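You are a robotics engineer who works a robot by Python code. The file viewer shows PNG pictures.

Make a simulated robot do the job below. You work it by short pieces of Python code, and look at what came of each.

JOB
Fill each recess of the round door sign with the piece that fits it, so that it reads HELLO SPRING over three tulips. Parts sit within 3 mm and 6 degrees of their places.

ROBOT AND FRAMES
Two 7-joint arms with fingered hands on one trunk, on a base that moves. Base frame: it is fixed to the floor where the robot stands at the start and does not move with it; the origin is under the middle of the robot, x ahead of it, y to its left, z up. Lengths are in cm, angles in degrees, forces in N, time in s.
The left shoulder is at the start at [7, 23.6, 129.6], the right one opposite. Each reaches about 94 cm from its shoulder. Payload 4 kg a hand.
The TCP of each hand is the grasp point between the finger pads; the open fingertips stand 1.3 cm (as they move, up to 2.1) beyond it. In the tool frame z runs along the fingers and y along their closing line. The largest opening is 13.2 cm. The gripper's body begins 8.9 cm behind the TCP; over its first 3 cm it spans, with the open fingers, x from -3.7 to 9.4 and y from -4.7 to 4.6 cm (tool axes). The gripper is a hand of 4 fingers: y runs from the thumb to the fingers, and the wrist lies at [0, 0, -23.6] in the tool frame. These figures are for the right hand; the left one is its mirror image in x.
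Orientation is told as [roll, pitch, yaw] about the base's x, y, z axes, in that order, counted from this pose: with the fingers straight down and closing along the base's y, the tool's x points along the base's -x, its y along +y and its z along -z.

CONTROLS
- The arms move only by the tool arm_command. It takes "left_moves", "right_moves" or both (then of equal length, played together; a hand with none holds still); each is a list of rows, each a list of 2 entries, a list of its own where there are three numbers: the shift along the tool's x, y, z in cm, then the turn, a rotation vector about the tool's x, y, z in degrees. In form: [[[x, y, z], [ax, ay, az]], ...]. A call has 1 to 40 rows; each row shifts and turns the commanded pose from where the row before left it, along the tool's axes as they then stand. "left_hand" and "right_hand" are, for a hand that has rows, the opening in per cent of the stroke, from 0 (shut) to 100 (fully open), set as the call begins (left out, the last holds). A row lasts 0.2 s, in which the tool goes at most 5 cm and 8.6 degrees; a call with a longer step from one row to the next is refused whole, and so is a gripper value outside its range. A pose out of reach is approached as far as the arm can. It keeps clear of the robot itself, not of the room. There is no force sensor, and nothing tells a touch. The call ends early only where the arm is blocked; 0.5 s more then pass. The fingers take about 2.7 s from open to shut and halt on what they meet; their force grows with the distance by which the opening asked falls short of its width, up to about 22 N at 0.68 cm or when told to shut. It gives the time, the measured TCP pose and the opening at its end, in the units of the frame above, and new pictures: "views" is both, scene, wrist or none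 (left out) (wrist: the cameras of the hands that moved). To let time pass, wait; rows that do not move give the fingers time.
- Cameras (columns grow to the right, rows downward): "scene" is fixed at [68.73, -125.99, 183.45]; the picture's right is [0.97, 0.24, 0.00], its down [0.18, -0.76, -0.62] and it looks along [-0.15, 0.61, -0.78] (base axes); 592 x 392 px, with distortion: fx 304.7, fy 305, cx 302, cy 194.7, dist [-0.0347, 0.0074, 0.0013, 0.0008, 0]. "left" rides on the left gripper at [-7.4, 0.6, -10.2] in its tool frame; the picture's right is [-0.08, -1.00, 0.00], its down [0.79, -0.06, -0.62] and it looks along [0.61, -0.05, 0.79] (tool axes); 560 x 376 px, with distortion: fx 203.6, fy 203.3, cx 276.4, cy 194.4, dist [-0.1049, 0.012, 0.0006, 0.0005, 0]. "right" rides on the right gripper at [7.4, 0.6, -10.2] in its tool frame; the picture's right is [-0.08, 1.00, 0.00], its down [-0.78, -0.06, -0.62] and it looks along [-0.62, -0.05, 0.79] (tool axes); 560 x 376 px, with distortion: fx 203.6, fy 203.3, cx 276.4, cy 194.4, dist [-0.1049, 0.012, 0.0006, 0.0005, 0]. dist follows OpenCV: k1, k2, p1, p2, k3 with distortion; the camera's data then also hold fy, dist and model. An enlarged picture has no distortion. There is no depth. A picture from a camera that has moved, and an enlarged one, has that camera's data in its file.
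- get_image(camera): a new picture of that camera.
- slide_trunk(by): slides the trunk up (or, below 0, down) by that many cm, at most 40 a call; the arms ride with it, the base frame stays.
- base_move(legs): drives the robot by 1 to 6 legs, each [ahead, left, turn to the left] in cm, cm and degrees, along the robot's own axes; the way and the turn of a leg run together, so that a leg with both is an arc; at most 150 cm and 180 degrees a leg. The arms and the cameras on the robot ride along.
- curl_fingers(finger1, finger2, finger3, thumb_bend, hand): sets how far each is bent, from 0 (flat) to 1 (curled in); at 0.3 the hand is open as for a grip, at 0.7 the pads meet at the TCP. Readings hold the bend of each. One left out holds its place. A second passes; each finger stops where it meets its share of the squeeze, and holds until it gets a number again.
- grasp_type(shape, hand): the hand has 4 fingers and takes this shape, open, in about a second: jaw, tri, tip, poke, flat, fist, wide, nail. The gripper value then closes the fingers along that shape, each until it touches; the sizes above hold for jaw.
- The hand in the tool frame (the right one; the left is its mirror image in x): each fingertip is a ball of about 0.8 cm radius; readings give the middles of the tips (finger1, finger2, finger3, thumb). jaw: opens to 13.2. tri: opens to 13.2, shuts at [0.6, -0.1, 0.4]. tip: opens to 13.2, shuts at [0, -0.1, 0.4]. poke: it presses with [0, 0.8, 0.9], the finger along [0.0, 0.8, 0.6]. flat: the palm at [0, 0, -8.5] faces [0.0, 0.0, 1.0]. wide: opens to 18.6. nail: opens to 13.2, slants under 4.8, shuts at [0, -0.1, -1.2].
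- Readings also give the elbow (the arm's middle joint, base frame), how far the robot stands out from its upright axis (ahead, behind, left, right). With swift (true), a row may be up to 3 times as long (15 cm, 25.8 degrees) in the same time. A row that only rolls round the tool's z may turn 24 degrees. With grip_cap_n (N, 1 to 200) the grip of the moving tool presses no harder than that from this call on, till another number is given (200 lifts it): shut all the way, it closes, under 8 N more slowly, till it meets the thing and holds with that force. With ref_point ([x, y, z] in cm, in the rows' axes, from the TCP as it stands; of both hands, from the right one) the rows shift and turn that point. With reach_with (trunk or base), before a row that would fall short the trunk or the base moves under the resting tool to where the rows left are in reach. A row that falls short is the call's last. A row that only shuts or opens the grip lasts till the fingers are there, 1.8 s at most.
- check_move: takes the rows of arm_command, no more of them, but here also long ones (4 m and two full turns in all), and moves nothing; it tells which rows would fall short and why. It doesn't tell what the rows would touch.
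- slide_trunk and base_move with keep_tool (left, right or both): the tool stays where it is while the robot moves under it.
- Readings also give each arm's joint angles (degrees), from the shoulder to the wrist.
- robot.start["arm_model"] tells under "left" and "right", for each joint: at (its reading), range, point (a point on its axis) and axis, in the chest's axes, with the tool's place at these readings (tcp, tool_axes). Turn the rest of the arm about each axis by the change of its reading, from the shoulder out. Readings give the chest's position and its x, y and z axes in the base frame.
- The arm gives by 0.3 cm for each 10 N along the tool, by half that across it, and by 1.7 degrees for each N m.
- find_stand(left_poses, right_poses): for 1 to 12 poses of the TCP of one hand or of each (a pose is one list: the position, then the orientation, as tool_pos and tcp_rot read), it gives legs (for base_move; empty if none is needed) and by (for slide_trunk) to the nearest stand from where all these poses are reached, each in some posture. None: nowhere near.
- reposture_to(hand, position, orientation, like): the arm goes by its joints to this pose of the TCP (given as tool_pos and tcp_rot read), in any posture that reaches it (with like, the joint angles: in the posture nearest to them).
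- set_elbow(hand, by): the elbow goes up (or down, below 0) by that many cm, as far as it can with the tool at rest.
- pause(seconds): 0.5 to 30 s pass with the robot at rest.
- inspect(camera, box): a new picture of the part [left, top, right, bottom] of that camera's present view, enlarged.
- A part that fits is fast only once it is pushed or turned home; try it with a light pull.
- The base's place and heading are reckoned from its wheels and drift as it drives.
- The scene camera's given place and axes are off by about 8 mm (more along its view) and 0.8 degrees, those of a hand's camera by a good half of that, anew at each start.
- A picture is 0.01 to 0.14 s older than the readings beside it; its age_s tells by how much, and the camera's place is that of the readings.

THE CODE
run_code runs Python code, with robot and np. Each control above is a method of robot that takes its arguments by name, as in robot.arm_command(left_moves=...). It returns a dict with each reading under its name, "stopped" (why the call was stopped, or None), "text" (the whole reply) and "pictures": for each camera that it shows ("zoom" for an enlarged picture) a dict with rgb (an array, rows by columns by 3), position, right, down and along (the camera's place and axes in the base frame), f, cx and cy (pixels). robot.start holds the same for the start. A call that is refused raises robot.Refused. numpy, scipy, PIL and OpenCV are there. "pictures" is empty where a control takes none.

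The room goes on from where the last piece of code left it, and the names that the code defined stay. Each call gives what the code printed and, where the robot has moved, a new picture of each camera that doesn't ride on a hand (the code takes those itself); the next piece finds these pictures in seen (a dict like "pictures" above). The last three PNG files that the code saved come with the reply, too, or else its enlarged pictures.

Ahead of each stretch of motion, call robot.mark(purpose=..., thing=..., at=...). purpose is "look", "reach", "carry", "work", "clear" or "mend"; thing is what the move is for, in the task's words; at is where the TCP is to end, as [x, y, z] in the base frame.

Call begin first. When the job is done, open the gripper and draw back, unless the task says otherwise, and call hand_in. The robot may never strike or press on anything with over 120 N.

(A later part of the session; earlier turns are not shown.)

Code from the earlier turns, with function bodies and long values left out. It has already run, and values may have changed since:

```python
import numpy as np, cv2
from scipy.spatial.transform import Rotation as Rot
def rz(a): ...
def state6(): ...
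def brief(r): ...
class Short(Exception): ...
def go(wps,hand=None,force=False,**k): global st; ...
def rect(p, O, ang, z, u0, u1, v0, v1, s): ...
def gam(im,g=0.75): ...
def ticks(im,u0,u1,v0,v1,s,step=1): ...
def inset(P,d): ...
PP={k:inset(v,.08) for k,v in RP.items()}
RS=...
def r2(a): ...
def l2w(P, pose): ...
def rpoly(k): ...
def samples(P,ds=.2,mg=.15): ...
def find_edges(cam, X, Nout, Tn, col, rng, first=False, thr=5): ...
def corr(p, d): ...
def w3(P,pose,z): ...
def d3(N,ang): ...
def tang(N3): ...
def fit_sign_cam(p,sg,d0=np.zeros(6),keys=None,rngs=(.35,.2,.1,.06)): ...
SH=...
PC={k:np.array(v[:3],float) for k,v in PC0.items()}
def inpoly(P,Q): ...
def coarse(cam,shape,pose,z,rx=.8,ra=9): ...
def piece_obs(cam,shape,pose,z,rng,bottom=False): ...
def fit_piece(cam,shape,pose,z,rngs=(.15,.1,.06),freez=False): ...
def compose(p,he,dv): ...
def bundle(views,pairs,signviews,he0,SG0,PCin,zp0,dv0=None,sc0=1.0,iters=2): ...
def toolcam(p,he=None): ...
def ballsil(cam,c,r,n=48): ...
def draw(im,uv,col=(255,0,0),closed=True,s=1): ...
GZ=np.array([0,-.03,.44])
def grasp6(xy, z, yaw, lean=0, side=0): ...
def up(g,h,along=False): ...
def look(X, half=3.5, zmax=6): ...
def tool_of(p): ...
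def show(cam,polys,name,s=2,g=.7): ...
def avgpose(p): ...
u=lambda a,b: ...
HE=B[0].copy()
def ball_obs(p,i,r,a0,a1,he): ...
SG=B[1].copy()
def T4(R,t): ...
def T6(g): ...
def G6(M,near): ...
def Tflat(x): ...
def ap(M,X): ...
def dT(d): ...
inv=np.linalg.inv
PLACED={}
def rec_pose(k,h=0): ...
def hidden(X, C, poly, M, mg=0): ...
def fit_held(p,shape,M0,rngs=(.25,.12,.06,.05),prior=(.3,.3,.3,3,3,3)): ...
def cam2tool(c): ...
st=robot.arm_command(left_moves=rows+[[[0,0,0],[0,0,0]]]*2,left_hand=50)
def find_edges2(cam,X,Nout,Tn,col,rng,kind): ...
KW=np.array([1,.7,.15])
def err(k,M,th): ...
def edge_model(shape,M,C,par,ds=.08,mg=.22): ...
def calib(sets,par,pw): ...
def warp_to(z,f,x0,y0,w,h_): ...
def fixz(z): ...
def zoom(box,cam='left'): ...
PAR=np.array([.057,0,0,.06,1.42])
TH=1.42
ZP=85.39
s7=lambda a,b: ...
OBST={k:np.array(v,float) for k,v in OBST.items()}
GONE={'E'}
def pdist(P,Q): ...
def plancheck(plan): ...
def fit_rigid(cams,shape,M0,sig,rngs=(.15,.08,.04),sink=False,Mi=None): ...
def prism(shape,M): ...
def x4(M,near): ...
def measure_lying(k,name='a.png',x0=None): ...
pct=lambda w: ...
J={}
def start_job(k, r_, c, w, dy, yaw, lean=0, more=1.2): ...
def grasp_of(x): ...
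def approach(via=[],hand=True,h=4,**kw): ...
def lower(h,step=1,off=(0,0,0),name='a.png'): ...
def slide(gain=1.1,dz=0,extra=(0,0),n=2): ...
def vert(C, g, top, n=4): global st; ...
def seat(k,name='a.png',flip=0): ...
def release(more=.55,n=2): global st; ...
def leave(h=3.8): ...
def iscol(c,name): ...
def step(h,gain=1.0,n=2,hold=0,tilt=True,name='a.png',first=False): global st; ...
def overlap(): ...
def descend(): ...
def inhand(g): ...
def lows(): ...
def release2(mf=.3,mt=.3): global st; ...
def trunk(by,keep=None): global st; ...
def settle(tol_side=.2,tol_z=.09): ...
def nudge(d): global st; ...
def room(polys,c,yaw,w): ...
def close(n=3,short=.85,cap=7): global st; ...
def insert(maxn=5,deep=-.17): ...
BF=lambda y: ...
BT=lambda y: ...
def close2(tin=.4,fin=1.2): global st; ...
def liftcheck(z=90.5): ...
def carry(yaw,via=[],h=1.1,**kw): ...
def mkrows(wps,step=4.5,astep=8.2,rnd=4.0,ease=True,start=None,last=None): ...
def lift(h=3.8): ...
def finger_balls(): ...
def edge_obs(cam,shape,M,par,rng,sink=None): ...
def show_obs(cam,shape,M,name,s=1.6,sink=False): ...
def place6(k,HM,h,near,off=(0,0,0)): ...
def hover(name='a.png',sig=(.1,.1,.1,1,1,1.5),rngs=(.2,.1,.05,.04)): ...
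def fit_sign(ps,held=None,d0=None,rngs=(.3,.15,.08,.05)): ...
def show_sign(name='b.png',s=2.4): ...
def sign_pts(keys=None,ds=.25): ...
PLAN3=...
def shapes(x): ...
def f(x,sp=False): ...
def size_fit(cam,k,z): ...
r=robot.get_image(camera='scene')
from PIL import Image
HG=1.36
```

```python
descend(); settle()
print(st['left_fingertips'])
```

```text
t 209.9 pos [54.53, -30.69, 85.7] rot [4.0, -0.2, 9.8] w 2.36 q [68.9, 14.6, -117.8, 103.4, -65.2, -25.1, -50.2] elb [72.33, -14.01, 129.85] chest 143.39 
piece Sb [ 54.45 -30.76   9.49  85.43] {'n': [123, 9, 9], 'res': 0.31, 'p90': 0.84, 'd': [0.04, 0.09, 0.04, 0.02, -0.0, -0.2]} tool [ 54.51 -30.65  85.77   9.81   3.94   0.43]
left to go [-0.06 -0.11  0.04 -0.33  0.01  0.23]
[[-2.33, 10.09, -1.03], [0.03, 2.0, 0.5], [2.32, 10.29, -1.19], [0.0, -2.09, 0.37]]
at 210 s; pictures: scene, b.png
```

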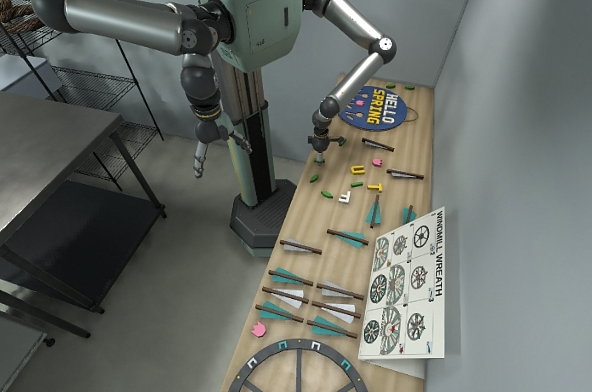

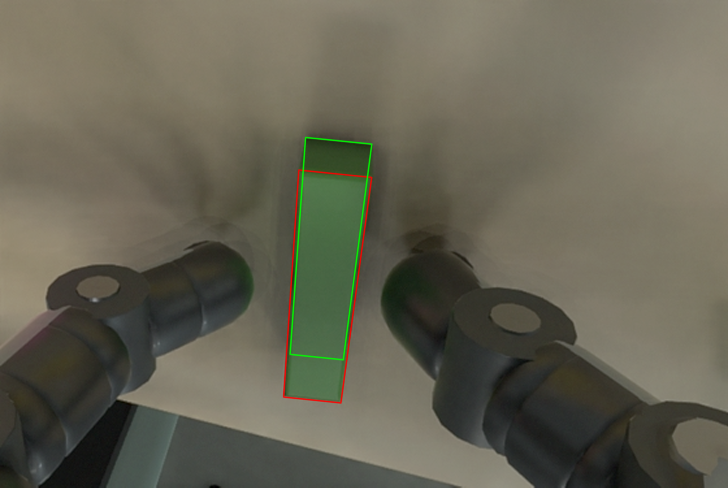

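```python
close2(.4,.9)
liftcheck()
M=T6(state6())@J['HM']; print('tilt of piece',np.degrees(Rot.from_matrix(M[:3,:3]).as_euler('xyz')).round(1))
```

```text
t 211.2 pos [54.5, -30.72, 85.66] rot [4.0, -0.1, 9.9] w 9.91 q [68.9, 14.6, -117.8, 103.3, -65.1, -25.1, -50.3] elb [72.04, -13.95, 129.81] chest 143.39 
[[0.0, 1.29, 0.47], [0.05, -1.38, 0.43]]
in hand {'n': [93, 9, 9], 'res': 0.29, 'p90': 0.59, 'd': [-0.13, 0.01, 0.03, -0.01, 0.05, 0.1]} ball middles over foot [1.35 1.2 ] gap 0.93 [0.06, 0.67, 0.0, 0.68]
t 212.5 pos [54.55, -30.56, 90.76] rot [4.0, -0.1, 9.9] w 9.73 q [73.5, 16.1, -114.6, 111.0, -71.0, -22.6, -44.0] elb [73.25, -13.94, 132.52] chest 143.39 
lifted {'n': [92, 9, 9], 'res': 0.25, 'p90': 0.8, 'd': [-0.15, 0.0, 0.03, 1.51, -0.1, 0.04]}
tilt of piece [  1.3  -0.  -80.3]
at 212 s; pictures: scene, b.png
```

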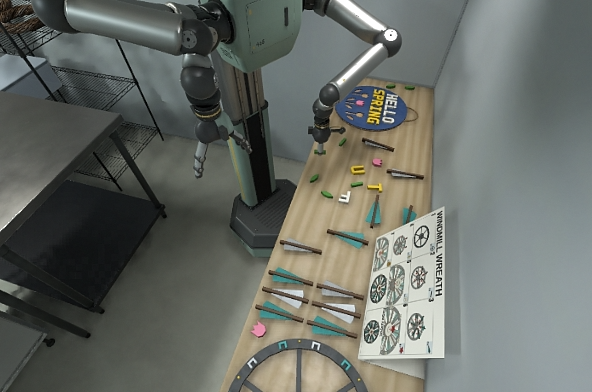

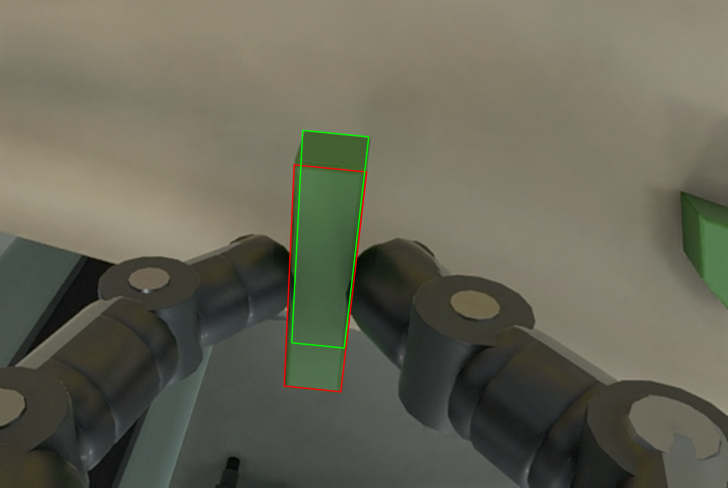

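```python
J['tilt']=(-4,0)
e=carry(-3,via=[[65,-6,90.8,3,3,0]],h=1.0)
```

```text
t 216.3 pos [62.72, 14.38, 87.88] rot [4.2, 5.3, -2.4] w 9.72 q [65.3, 94.9, -125.6, 115.6, -39.0, -20.1, -140.1] elb [59.38, 27.88, 141.76] chest 143.58 
 held {'n': [93, 9, 9], 'res': 0.47, 'p90': 1.44, 'd': [-0.01, 0.08, 0.13, 1.3, -0.09, 0.39]} 
 sign {'n': [80, 834], 'res': [0.13, 0.12], 'd': [0.02, 0.13, 0.0, -0.14, 0.04, 0.02]}
 FOOT u,v,h [0.168 0.429 0.866] tilts,turn [-2.79  0.08  0.28] foot low/high [0.75 0.99] tips over sign [2.79 1.25 3.93 0.94]
at 216 s; pictures: scene, a.png
```

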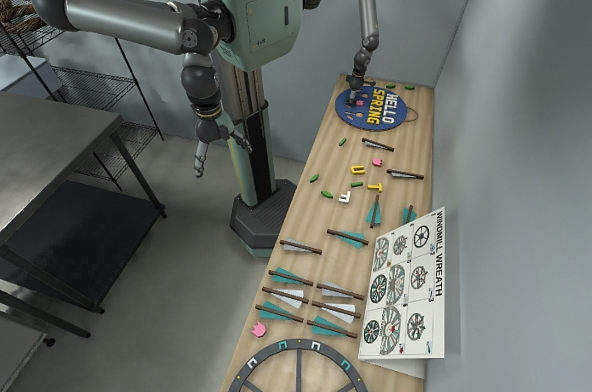

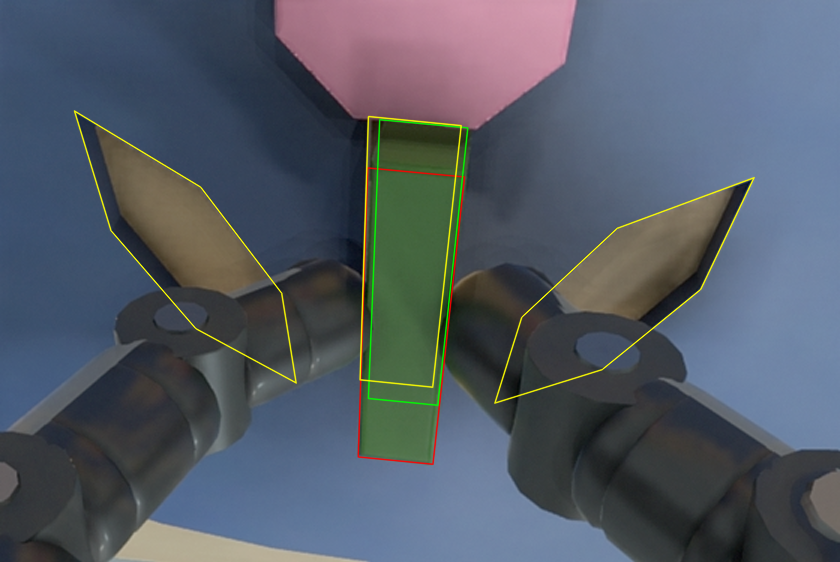

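```python
e=step(.28,gain=.85,first=True,hold=1)
```

```text
t 217.3 pos [62.42, 14.54, 87.15] rot [3.9, 6.3, -2.9] w 9.72 q [64.6, 93.8, -126.1, 114.3, -38.1, -18.8, -140.7] elb [59.47, 27.18, 141.93] chest 143.58 
 held {'n': [95, 8, 9], 'res': 0.41, 'p90': 1.75, 'd': [0.03, -0.02, -0.02, 0.02, -0.01, -1.11]} 
 sign {'n': [73, 808], 'res': [0.2, 0.12], 'd': [-0.18, 0.08, 0.02, -0.16, -0.05, 0.08]}
 FOOT u,v,h [-0.012  0.017  0.159] tilts,turn [-3.81 -0.2  -1.35] foot low/high [-0.01  0.33] tips over sign [2.01 0.55 3.24 0.25]
 cmd [-0.331  0.159 -0.588 -0.323 -0.002  1.191] did [-0.352  0.23  -0.69  -0.56  -0.146  1.02 ] worst overlap 0.006
at 217 s; pictures: scene, a.png
```

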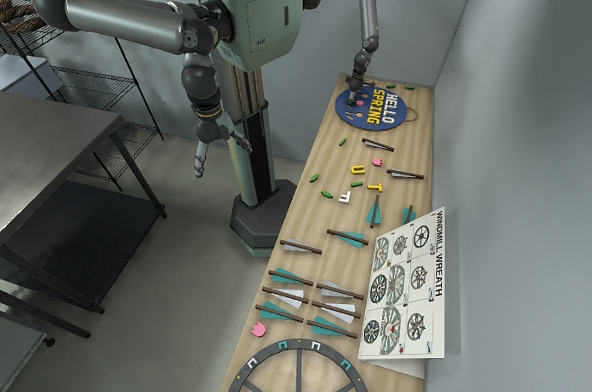

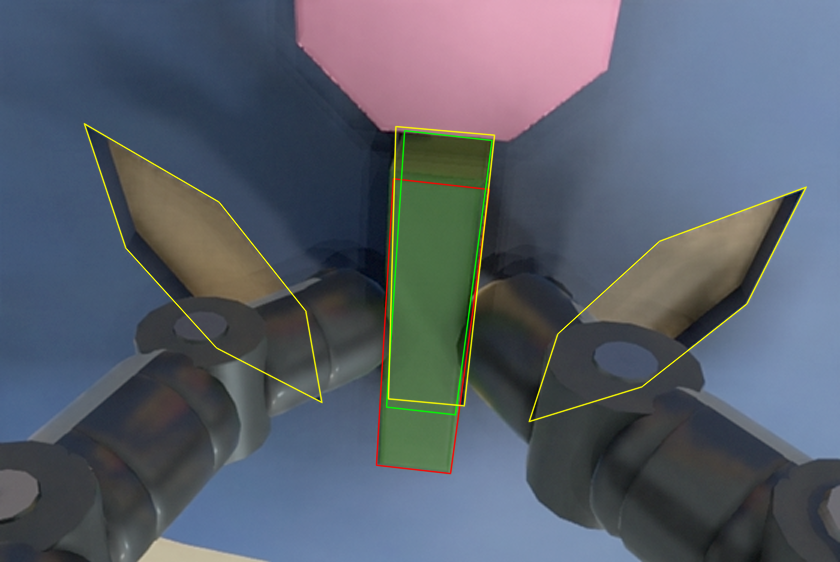

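```python
HMs=J['HM'].copy()
J['HM']=J['HM']@T4(rz(1.0),[0,0,0])
e=hover()
p=look((T6(state6())@J['HM'])[:3,3],2.8); Image.fromarray(np.asarray(p['rgb']).astype(np.uint8)).resize((1120,int(1120*p['rgb'].shape[0]/p['rgb'].shape[1])),Image.LANCZOS).save('b.png'); print(overlap())
```

```text
held {'n': [95, 4, 9], 'res': 0.31, 'p90': 1.43, 'd': [0.0, -0.01, -0.01, -0.1, -0.02, -1.02]} 
 sign {'n': [71, 804], 'res': [0.12, 0.11], 'd': [-0.19, 0.08, 0.02, -0.16, -0.04, 0.09]}
 FOOT u,v,h [-0.011  0.007  0.144] tilts,turn [-3.91 -0.23 -1.37] foot low/high [-0.03  0.32] tips over sign [2.01 0.55 3.23 0.25]
0.005314238380055403
at 217 s; pictures: a.png, b.png
```

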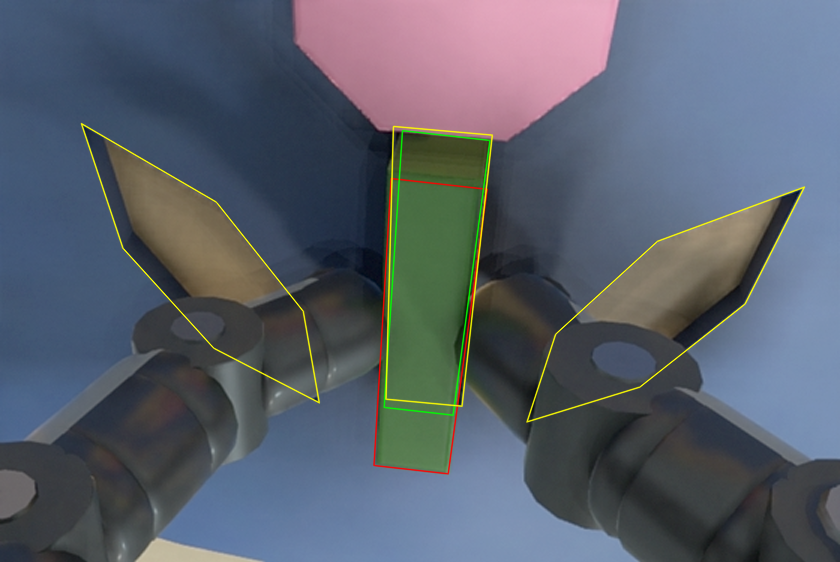

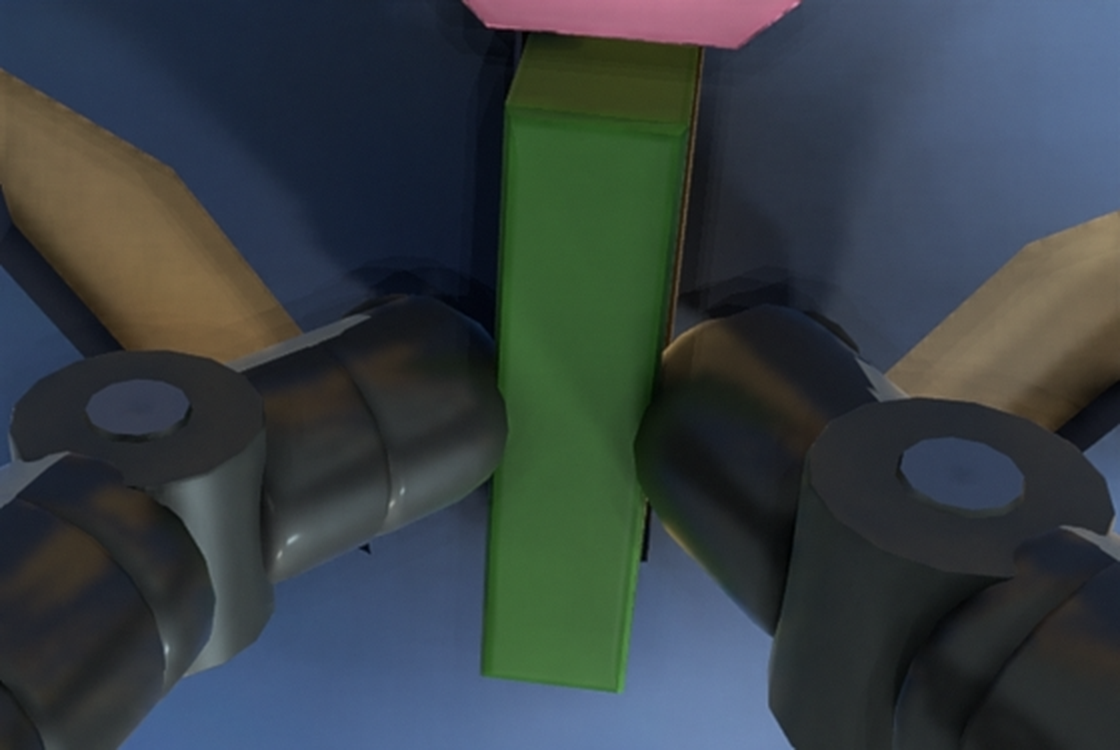

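```python
e=step(-.02,gain=.75,n=1,hold=1,tilt=False)
```

```text
t 218.2 pos [62.39, 14.55, 87.03] rot [4.0, 6.3, -1.3] w 9.99 q [64.4, 93.7, -126.1, 114.0, -38.0, -18.5, -139.3] elb [59.73, 27.29, 141.58] chest 143.59 
 held {'n': [96, 8, 9], 'res': 0.35, 'p90': 1.99, 'd': [0.06, -0.0, -0.01, -0.25, -0.07, 0.59]} 
 sign {'n': [72, 793], 'res': [0.13, 0.11], 'd': [-0.05, 0.02, 0.06, -0.13, 0.02, 0.06]}
 FOOT u,v,h [ 0.031 -0.05   0.059] tilts,turn [-4.18 -0.3   0.74] foot low/high [-0.12  0.24] tips over sign [2.12 0.36 3.16 0.29]
 cmd [-0.002 -0.007 -0.164  1.299 -0.141  0.095] did [-0.041  0.028 -0.081  1.522 -0.131  0.136] worst overlap -0.002
at 218 s; pictures: scene, a.png
```

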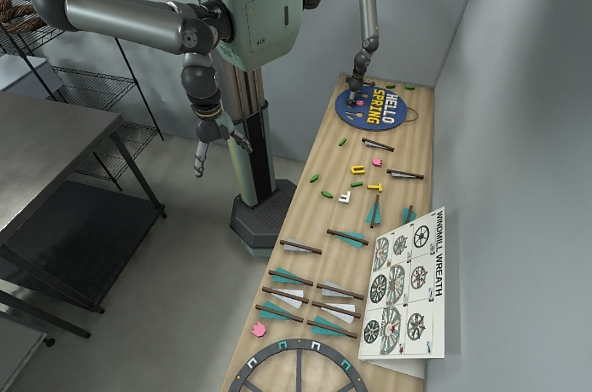

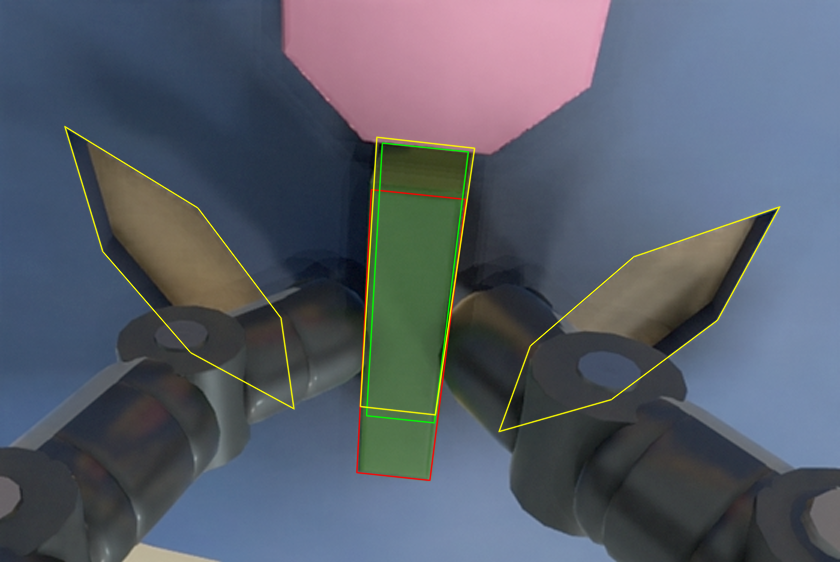

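```python
e=nudge([.05,.02,-.05,-.7])
if overlap()<-.01 and lows()[0]<-.05: release2(.3,.3)
```

```text
t 219.1 pos [62.42, 14.49, 87.24] rot [3.7, 6.6, -2.3] w 9.88 q [64.5, 93.8, -125.9, 113.9, -38.2, -18.0, -140.2] elb [59.73, 27.29, 141.58] chest 143.59 
 held {'n': [91, 7, 9], 'res': 0.44, 'p90': 1.64, 'd': [-0.03, 0.02, -0.0, 0.45, 0.08, 0.54]} 
 sign {'n': [75, 801], 'res': [0.15, 0.12], 'd': [-0.11, -0.05, -0.03, -0.06, 0.02, 0.03]}
 FOOT u,v,h [0.078 0.004 0.144] tilts,turn [-3.87 -0.5   0.63] foot low/high [-0.03  0.32] tips over sign [2.15 0.63 3.2  0.28]
 cmd [ 0.05  0.02 -0.05 -0.7   0.    0.  ] did [ 0.026 -0.074  0.092 -0.668 -0.239  0.107] worst overlap 0.04 [-0.03  0.32]
at 219 s; pictures: scene, a.png
```

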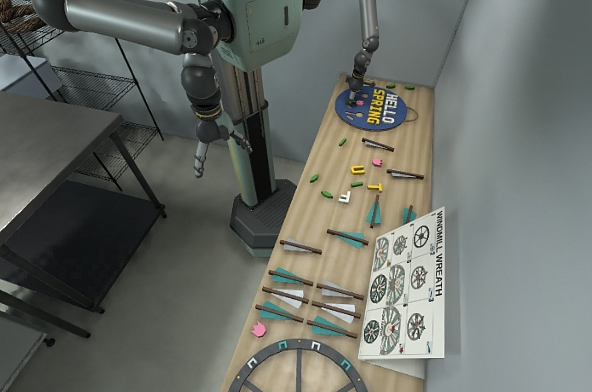

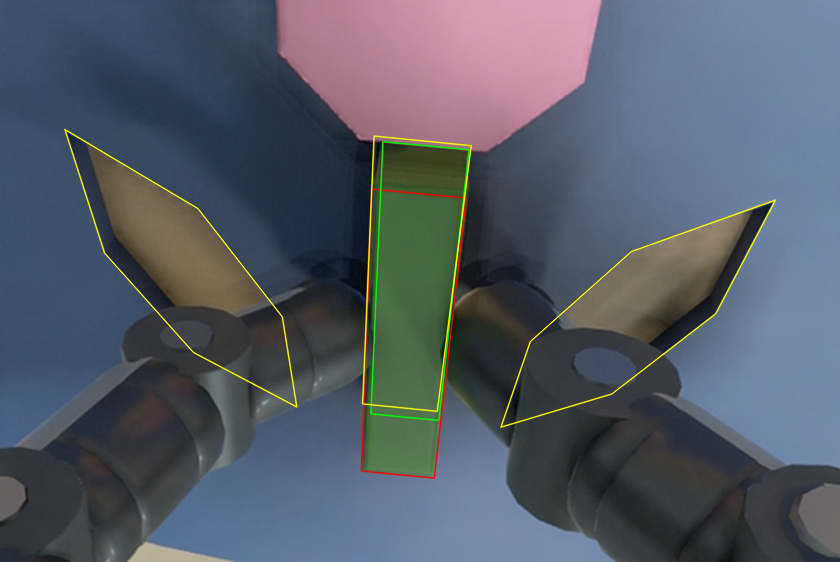

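```python
e=nudge([0,.07,-.13,-.5])
if overlap()<-.01 and lows()[0]<-.05: release2(.3,.3)
```

```text
t 220.1 pos [62.42, 14.5, 87.23] rot [3.5, 6.4, -2.6] w 9.71 q [64.3, 94.0, -126.0, 114.0, -37.8, -18.1, -140.7] elb [59.69, 27.04, 141.73] chest 143.59 
 held {'n': [90, 3, 9], 'res': 0.98, 'p90': 1.75, 'd': [-0.01, 0.0, 0.02, 0.36, 0.08, 0.05]} 
 sign {'n': [72, 804], 'res': [0.1, 0.1], 'd': [0.07, 0.02, 0.03, -0.08, -0.11, -0.03]}
 FOOT u,v,h [0.078 0.031 0.149] tilts,turn [-3.4  -0.54  0.19] foot low/high [-0.   0.3] tips over sign [2.   0.54 3.16 0.27]
 cmd [ 0.    0.07 -0.13 -0.5   0.    0.  ] did [ 0.008 -0.006 -0.013 -0.483 -0.089 -0.141] worst overlap 0.021 [-0.   0.3]
at 220 s; pictures: scene, a.png
```

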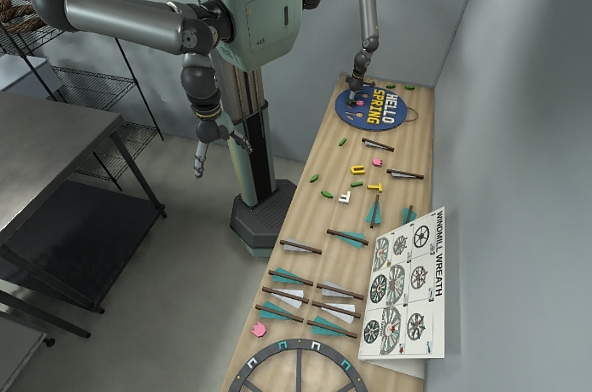

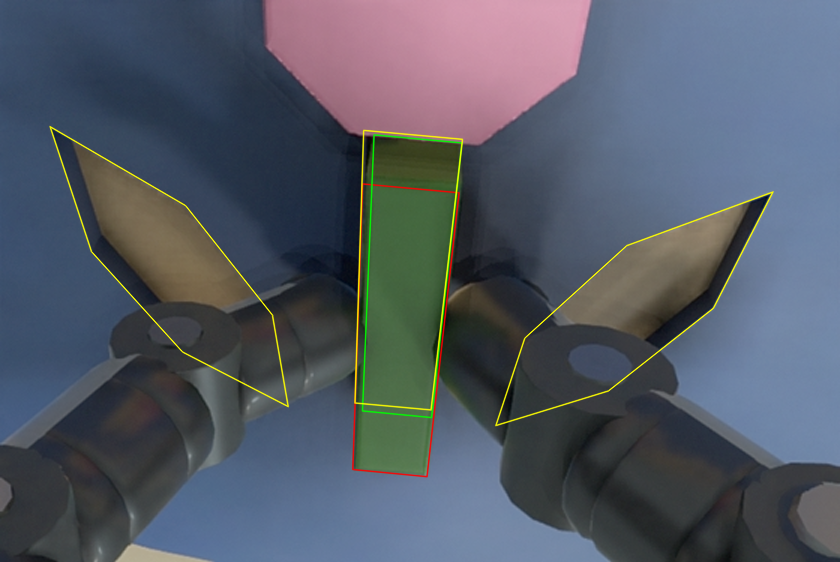

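```python
e=nudge([-.01,.12,-.06,0])
if overlap()<-.01 and lows()[0]<.01: release2(.3,.3)
```

```text
t 221.0 pos [62.43, 14.53, 87.22] rot [3.3, 6.4, -2.7] w 10.19 q [64.3, 94.0, -125.9, 113.8, -37.6, -17.8, -141.0] elb [59.69, 27.04, 141.73] chest 143.57 
 held {'n': [91, 5, 9], 'res': 0.75, 'p90': 1.74, 'd': [0.02, -0.01, 0.01, 0.37, 0.08, -0.07]} 
 sign {'n': [70, 813], 'res': [0.17, 0.11], 'd': [0.08, 0.02, 0.04, -0.07, -0.13, -0.04]}
 FOOT u,v,h [0.068 0.03  0.146] tilts,turn [-3.08 -0.58  0.07] foot low/high [0.01 0.28] tips over sign [2.36 0.53 3.13 0.27]
 cmd [-0.01  0.12 -0.06  0.    0.    0.  ] did [ 0.004  0.027 -0.01  -0.057 -0.108  0.047] worst overlap 0.006 [0.01 0.28]
at 221 s; pictures: scene, a.png
```

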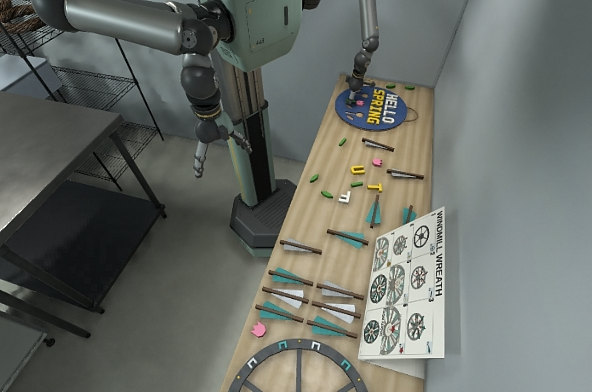

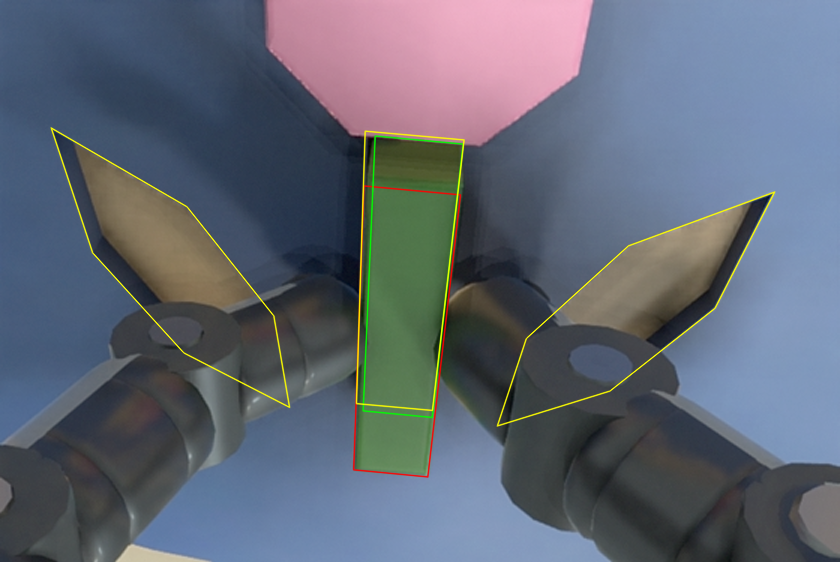

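```python
M=T6(state6())@J['HM']
p=look(ap(M,np.array([[0,1.6,-.9]]))[0],1.4); q=look(ap(M,np.array([[0,-1.6,-.6]]))[0],1.4)
def sv(p,n,w=900):
    a=np.asarray(p['rgb']).astype(np.float32); a=255*(a/255)**.7
    Image.fromarray(a.astype(np.uint8)).resize((w,int(w*a.shape[0]/a.shape[1])),Image.LANCZOS).save(n)
sv(p,'a.png'); sv(q,'b.png'); print(st['left_fingertips'],st['left_bend'])
```

```text
[[-2.25, 10.17, -1.1], [0.05, 1.28, 0.48], [2.32, 10.32, -1.35], [0.02, -1.26, 0.42]] [0.03, 0.67, 0.0, 0.69]
at 221 s; pictures: a.png, b.png
```

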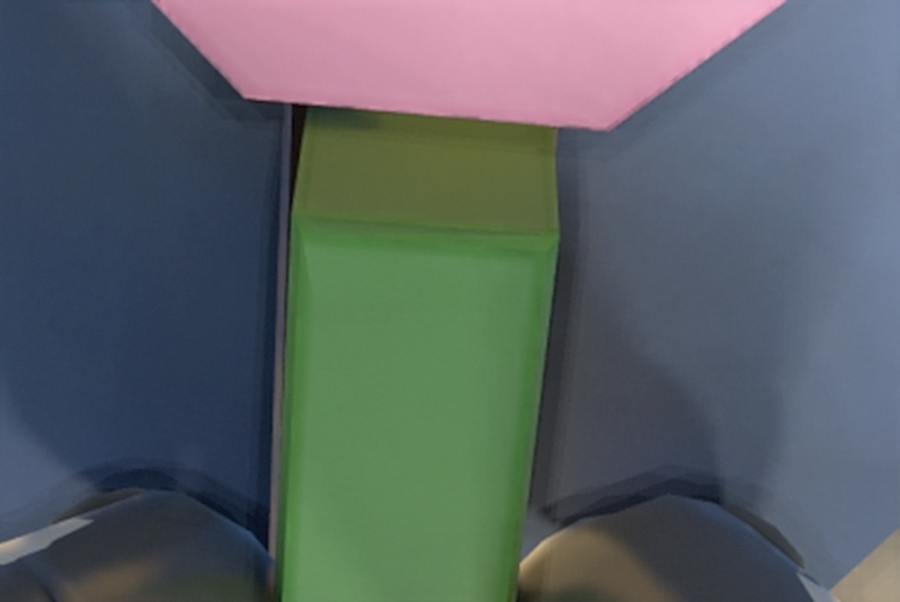

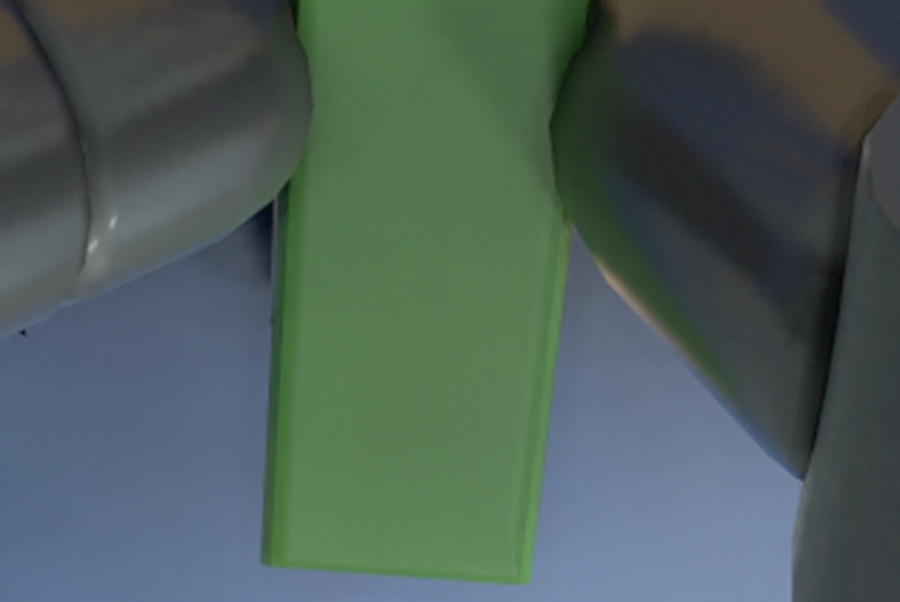

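```python
e=nudge([-.01,.09,.03,0])
```

```text
t 221.6 pos [62.35, 14.7, 87.12] rot [3.3, 6.4, -2.8] w 10.59 q [64.2, 94.2, -125.9, 113.8, -37.5, -17.7, -141.2] elb [59.45, 27.44, 141.57] chest 143.57 
 held {'n': [85, 9, 7], 'res': 0.37, 'p90': 0.75, 'd': [0.03, -0.01, -0.02, 0.03, 0.06, -0.19]} 
 sign {'n': [69, 818], 'res': [0.17, 0.11], 'd': [-0.02, 0.04, 0.03, -0.13, -0.03, -0.03]}
 FOOT u,v,h [0.046 0.019 0.139] tilts,turn [-3.02 -0.62 -0.13] foot low/high [0.   0.28] tips over sign [2.69 0.54 3.12 0.28]
 cmd [-0.01  0.09  0.03  0.    0.    0.  ] did [ 0.003  0.057  0.012 -0.011 -0.094 -0.016] worst overlap -0.013 [0.   0.28]
at 222 s; pictures: scene, a.png
```

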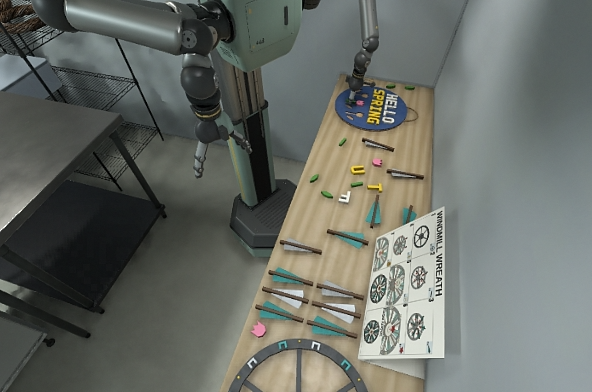

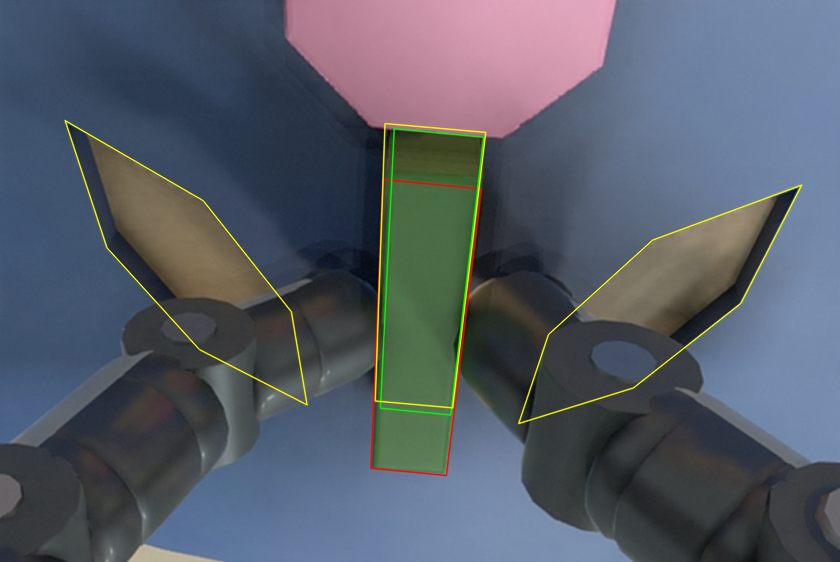

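```python
release2(.3,.15)
```

```text
tips [[0.05, 1.28, 0.48], [0.02, -1.26, 0.42]] -> 1.79 -1.62
t 222.7 pos [62.43, 14.89, 86.99] rot [3.5, 6.3, -2.6] w 10.94 q [64.1, 94.1, -126.0, 113.5, -37.5, -17.8, -141.2] elb [59.45, 27.44, 141.57] chest 143.61 
[[0.01, 1.71, 0.45], [-0.02, -1.66, 0.31]]
 seat S2 [-0.038  0.083 -0.278] [ 1.77  0.03 -0.16] foot heights -0.35 -0.2 {'n': [106, 0, 9], 'res': 0.49, 'p90': 2.23, 'd': [-0.04, 0.04, 0.16, 1.77, 0.03, -0.16]} {'n': [67, 802], 'res': [0.18, 0.11], 'd': [-0.06, 0.01, -0.01, -0.08, -0.0, -0.04]}
NOT SEATED
at 223 s; pictures: scene, a.png
```

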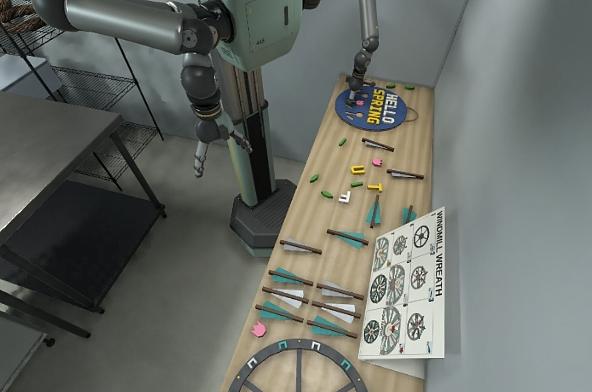

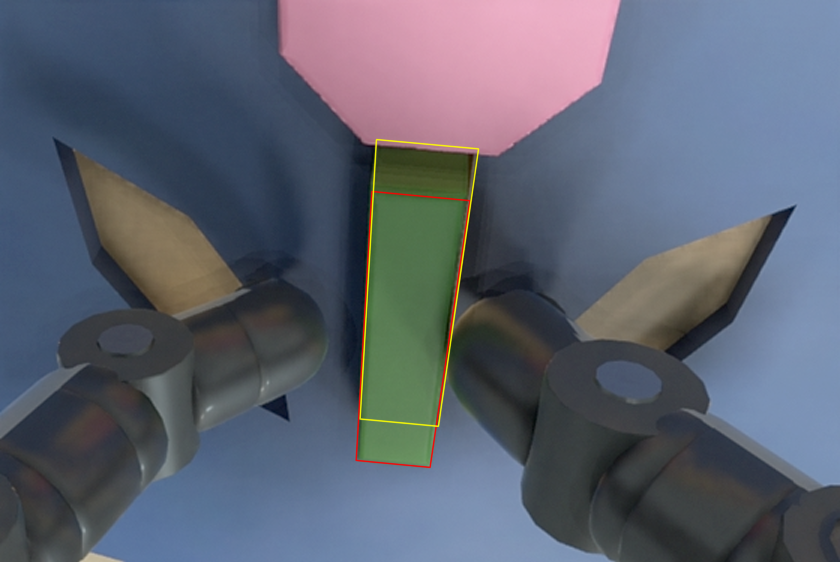

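```python
def regcam(X,half=4.0):
    p1=look(X,half); p2=look(X-[0,0,1],10); d,i2=fit_sign([p1,p2]); return corr(corr(p1,HE),d),i2
PLACED['S2']=True
X=rec_pose('S2',-.4)[[0,1,3]]
camA,iA=regcam(X,3.2)
lift()
camB,iB=regcam(X,3.2)
print(iA,iB)
M,i1=fit_rigid([camA,camB],'stem',Tflat(rec_pose('S2',-.44)),np.array([.2,.2,.3,3,3,2]),rngs=(.15,.08,.04),sink=True)
print(err('S2',M,TH).round(3),i1)
M0=Tflat(rec_pose('S2',-.44))
show(camA,[prism('stem',M0)[0]],'a.png',1.5); show(camB,[prism('stem',M0)[0]],'b.png',1.5)
```

```text
t 223.8 pos [62.52, 14.78, 90.65] rot [3.8, 6.5, -2.6] w 11.45 q [65.5, 100.0, -120.7, 118.8, -45.1, -18.2, -141.0] elb [56.67, 28.92, 143.2] chest 143.54 
{'n': [43, 807], 'res': [0.23, 0.11], 'd': [-0.06, 0.01, -0.01, -0.07, -0.0, -0.05]} {'n': [131, 922], 'res': [0.21, 0.14], 'd': [0.07, 0.01, 0.14, -0.11, 0.02, 0.01]}
[-0.05   0.023 -0.346  1.114  0.182  0.21 ] {'n': [120, 0, 9], 'res': 0.26, 'p90': 0.68, 'd': [-0.05, -0.0, 0.09, 1.11, 0.18, 0.21]}
at 224 s; pictures: scene, a.png, b.png
```

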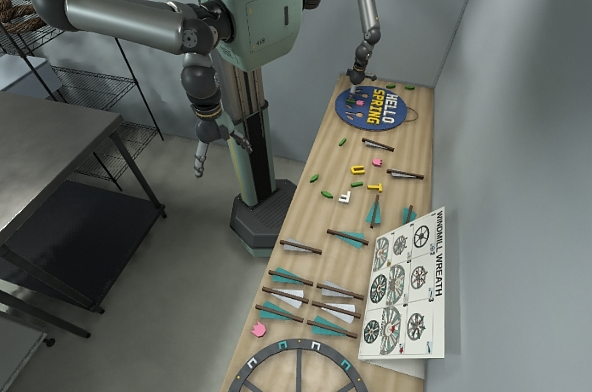

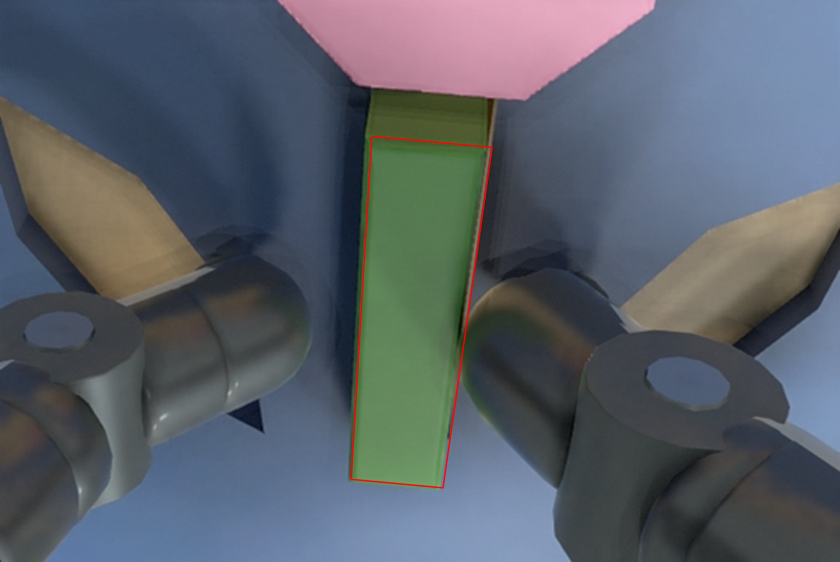

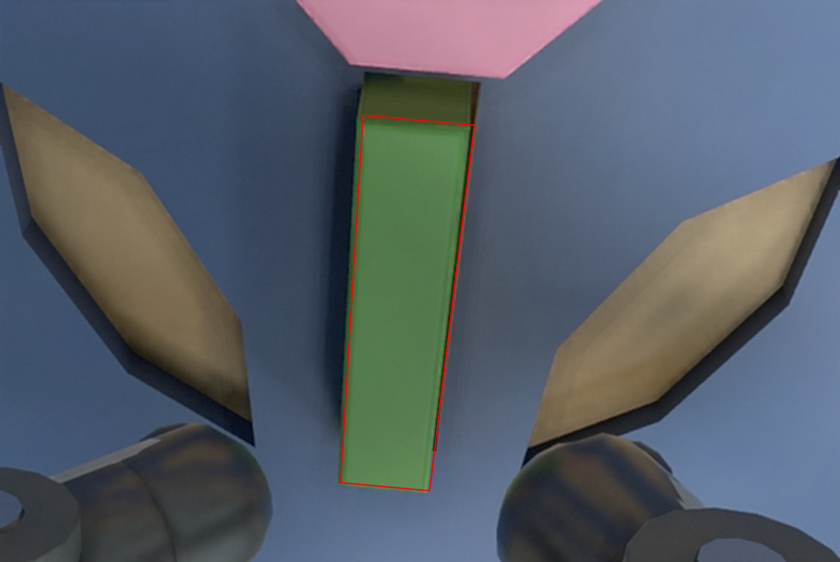

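```python
HG=1.42
start_job('Sa','S1',(0,0),1.19,0,70); J['side']=-1.5; J['flip']=180
approach(via=[[66,-1,91,35,0,0]],rnd=10)
```

```text
t 227.1 pos [62.46, -16.14, 89.83] rot [1.5, 0.0, 70.1] w 2.36 q [64.1, 52.2, -107.2, 120.8, -63.9, -31.0, -15.0] elb [73.25, 8.04, 132.36] chest 143.56 
piece Sa [ 62.79 -16.2   69.92  85.38] {'n': [39, 59, 9], 'res': 0.12, 'p90': 0.42, 'd': [0.03, 0.07, -0.01, 0.0, 0.01, 0.11]} tool [ 62.51 -16.12  89.9   70.12   0.49   1.42]
move [ 0.27 -0.07 -4.07 -0.2   0.02 -0.01] bend [0.01, 0.63, 0.01, 0.63]
at 227 s; pictures: scene, a.png
```

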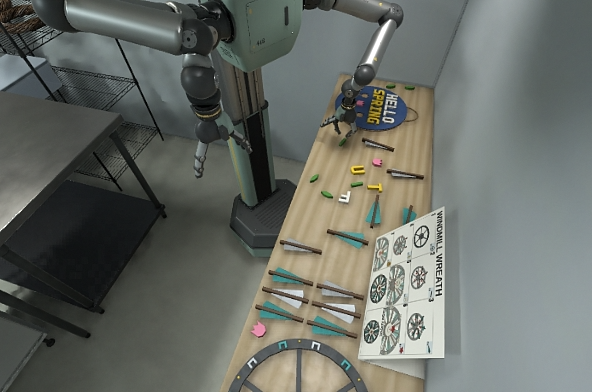

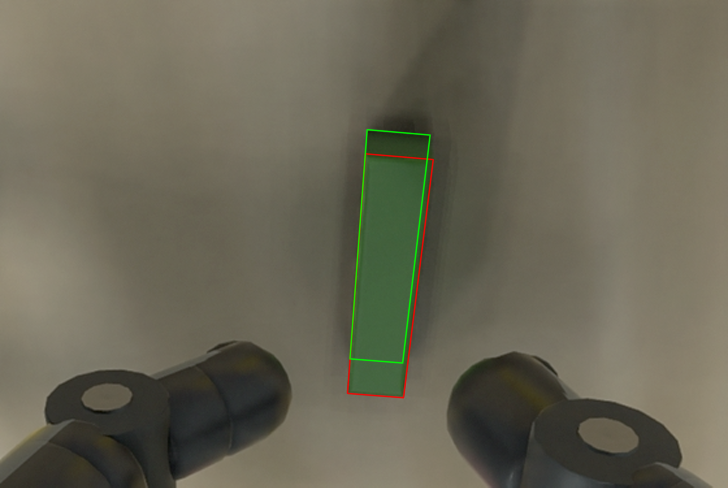

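```python
descend(); settle()
close2(.4,.9)
liftcheck()
def ptilt():
    M=T6(state6())@J['HM']; print('tilt of piece about its u, v',np.degrees([np.arcsin(M[2,1]),-np.arcsin(M[2,0])]).round(1),'ball middles over foot',(ap(inv(J['HM']),np.array(st['left_fingertips']))[[1,3],2]+TH).round(2))
ptilt()
```

```text
t 228.3 pos [62.84, -16.15, 85.83] rot [1.5, 0.0, 70.1] w 2.36 q [61.3, 50.1, -109.7, 114.4, -57.3, -31.8, -20.7] elb [72.72, 7.57, 130.38] chest 143.44 
piece Sa [ 62.85 -16.21  69.82  85.38] {'n': [119, 0, 9], 'res': 0.23, 'p90': 0.57, 'd': [0.04, 0.1, -0.01, 0.01, -0.0, -0.73]} tool [ 62.84 -16.22  85.78  70.09   0.48   1.43]
left to go [-0.    0.01  0.04 -0.27  0.03 -0.02]
t 229.5 pos [62.86, -16.16, 85.8] rot [1.5, 0.1, 70.1] w 10.57 q [61.2, 50.1, -109.7, 114.3, -57.1, -31.8, -20.8] elb [72.72, 7.57, 130.38] chest 143.44 
[[-0.07, 1.3, 0.41], [-0.01, -1.4, 0.48]]
in hand {'n': [89, 0, 9], 'res': 0.24, 'p90': 0.87, 'd': [-0.05, -0.03, 0.02, 0.22, -0.01, 0.0]} ball middles over foot [1.43 1.29] gap 0.96 [0.0, 0.67, 0.0, 0.68]
t 230.5 pos [62.92, -16.31, 90.62] rot [1.5, 0.1, 70.1] w 10.2 q [65.6, 52.5, -107.3, 121.7, -64.8, -30.0, -14.2] elb [73.71, 8.16, 133.03] chest 143.44 
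lifted {'n': [90, 9, 9], 'res': 0.32, 'p90': 0.83, 'd': [-0.13, 0.02, 0.11, 1.68, -0.91, 0.09]}
tilt of piece about its u, v [ 1.8 -0.9] ball middles over foot [1.21 1.29]
at 231 s; pictures: scene, b.png
```

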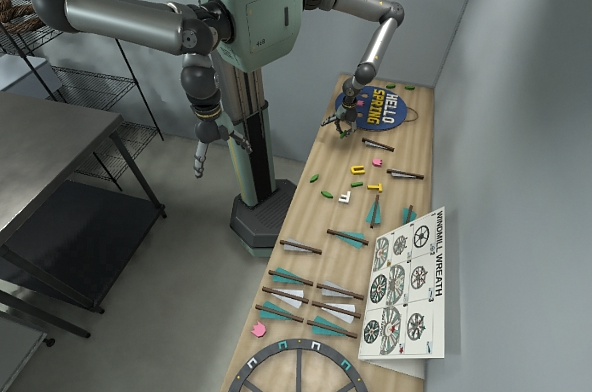

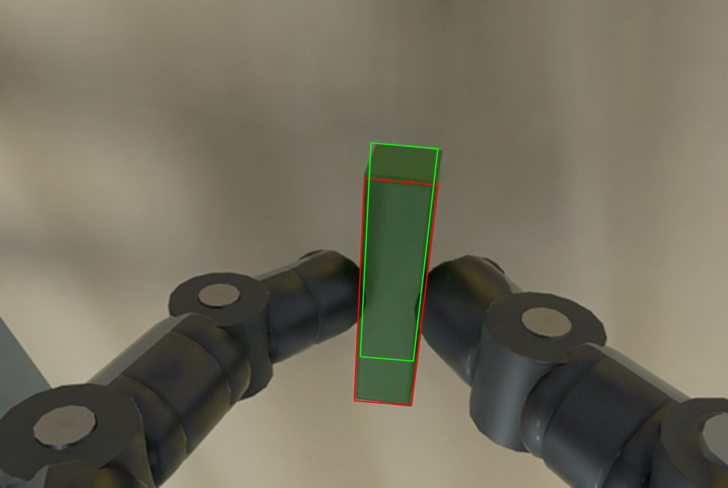

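```python
print(PAR,KW)
M=T6(state6())@J['HM']
p=look(M[:3,3]-[0,0,.5],2.6); cam=toolcam(p); sv(p,'a.png')
for r0 in(-6,-3,0,3,6):
    H,i=fit_rigid([cam],'stem',J['HM']@dT(np.r_[0,0,0,0,r0,0]),np.array([.2,.2,.2,3,8,2]),rngs=(.15,.08,.04)); M=T6(state6())@H
    print(r0,i,np.degrees([np.arcsin(M[2,1]),-np.arcsin(M[2,0])]).round(1))
show(cam,prism('stem',H),'b.png',1.5)
```

```text
[0.057 0.    0.    0.06  1.42 ] [1.   0.7  0.15]
-6 {'n': [50, 42, 9], 'res': 0.11, 'p90': 0.34, 'd': [-0.02, -0.02, -0.05, -0.46, 2.03, 0.05]} [ 1.4 -4.9]
-3 {'n': [92, 9, 9], 'res': 0.34, 'p90': 0.89, 'd': [0.0, 0.02, 0.05, 0.83, 0.33, -0.07]} [ 2.7 -3.6]
0 {'n': [92, 9, 9], 'res': 0.34, 'p90': 0.93, 'd': [-0.0, 0.01, 0.05, 0.71, -1.99, -0.04]} [ 2.5 -2.9]
3 {'n': [90, 9, 9], 'res': 0.31, 'p90': 0.95, 'd': [-0.0, 0.02, 0.04, 0.67, -4.25, -0.02]} [ 2.5 -2.2]
6 {'n': [46, 43, 9], 'res': 0.18, 'p90': 0.97, 'd': [0.02, -0.0, -0.02, -0.43, -1.85, -0.02]} [1.4 3.2]
at 231 s; pictures: a.png, b.png
```

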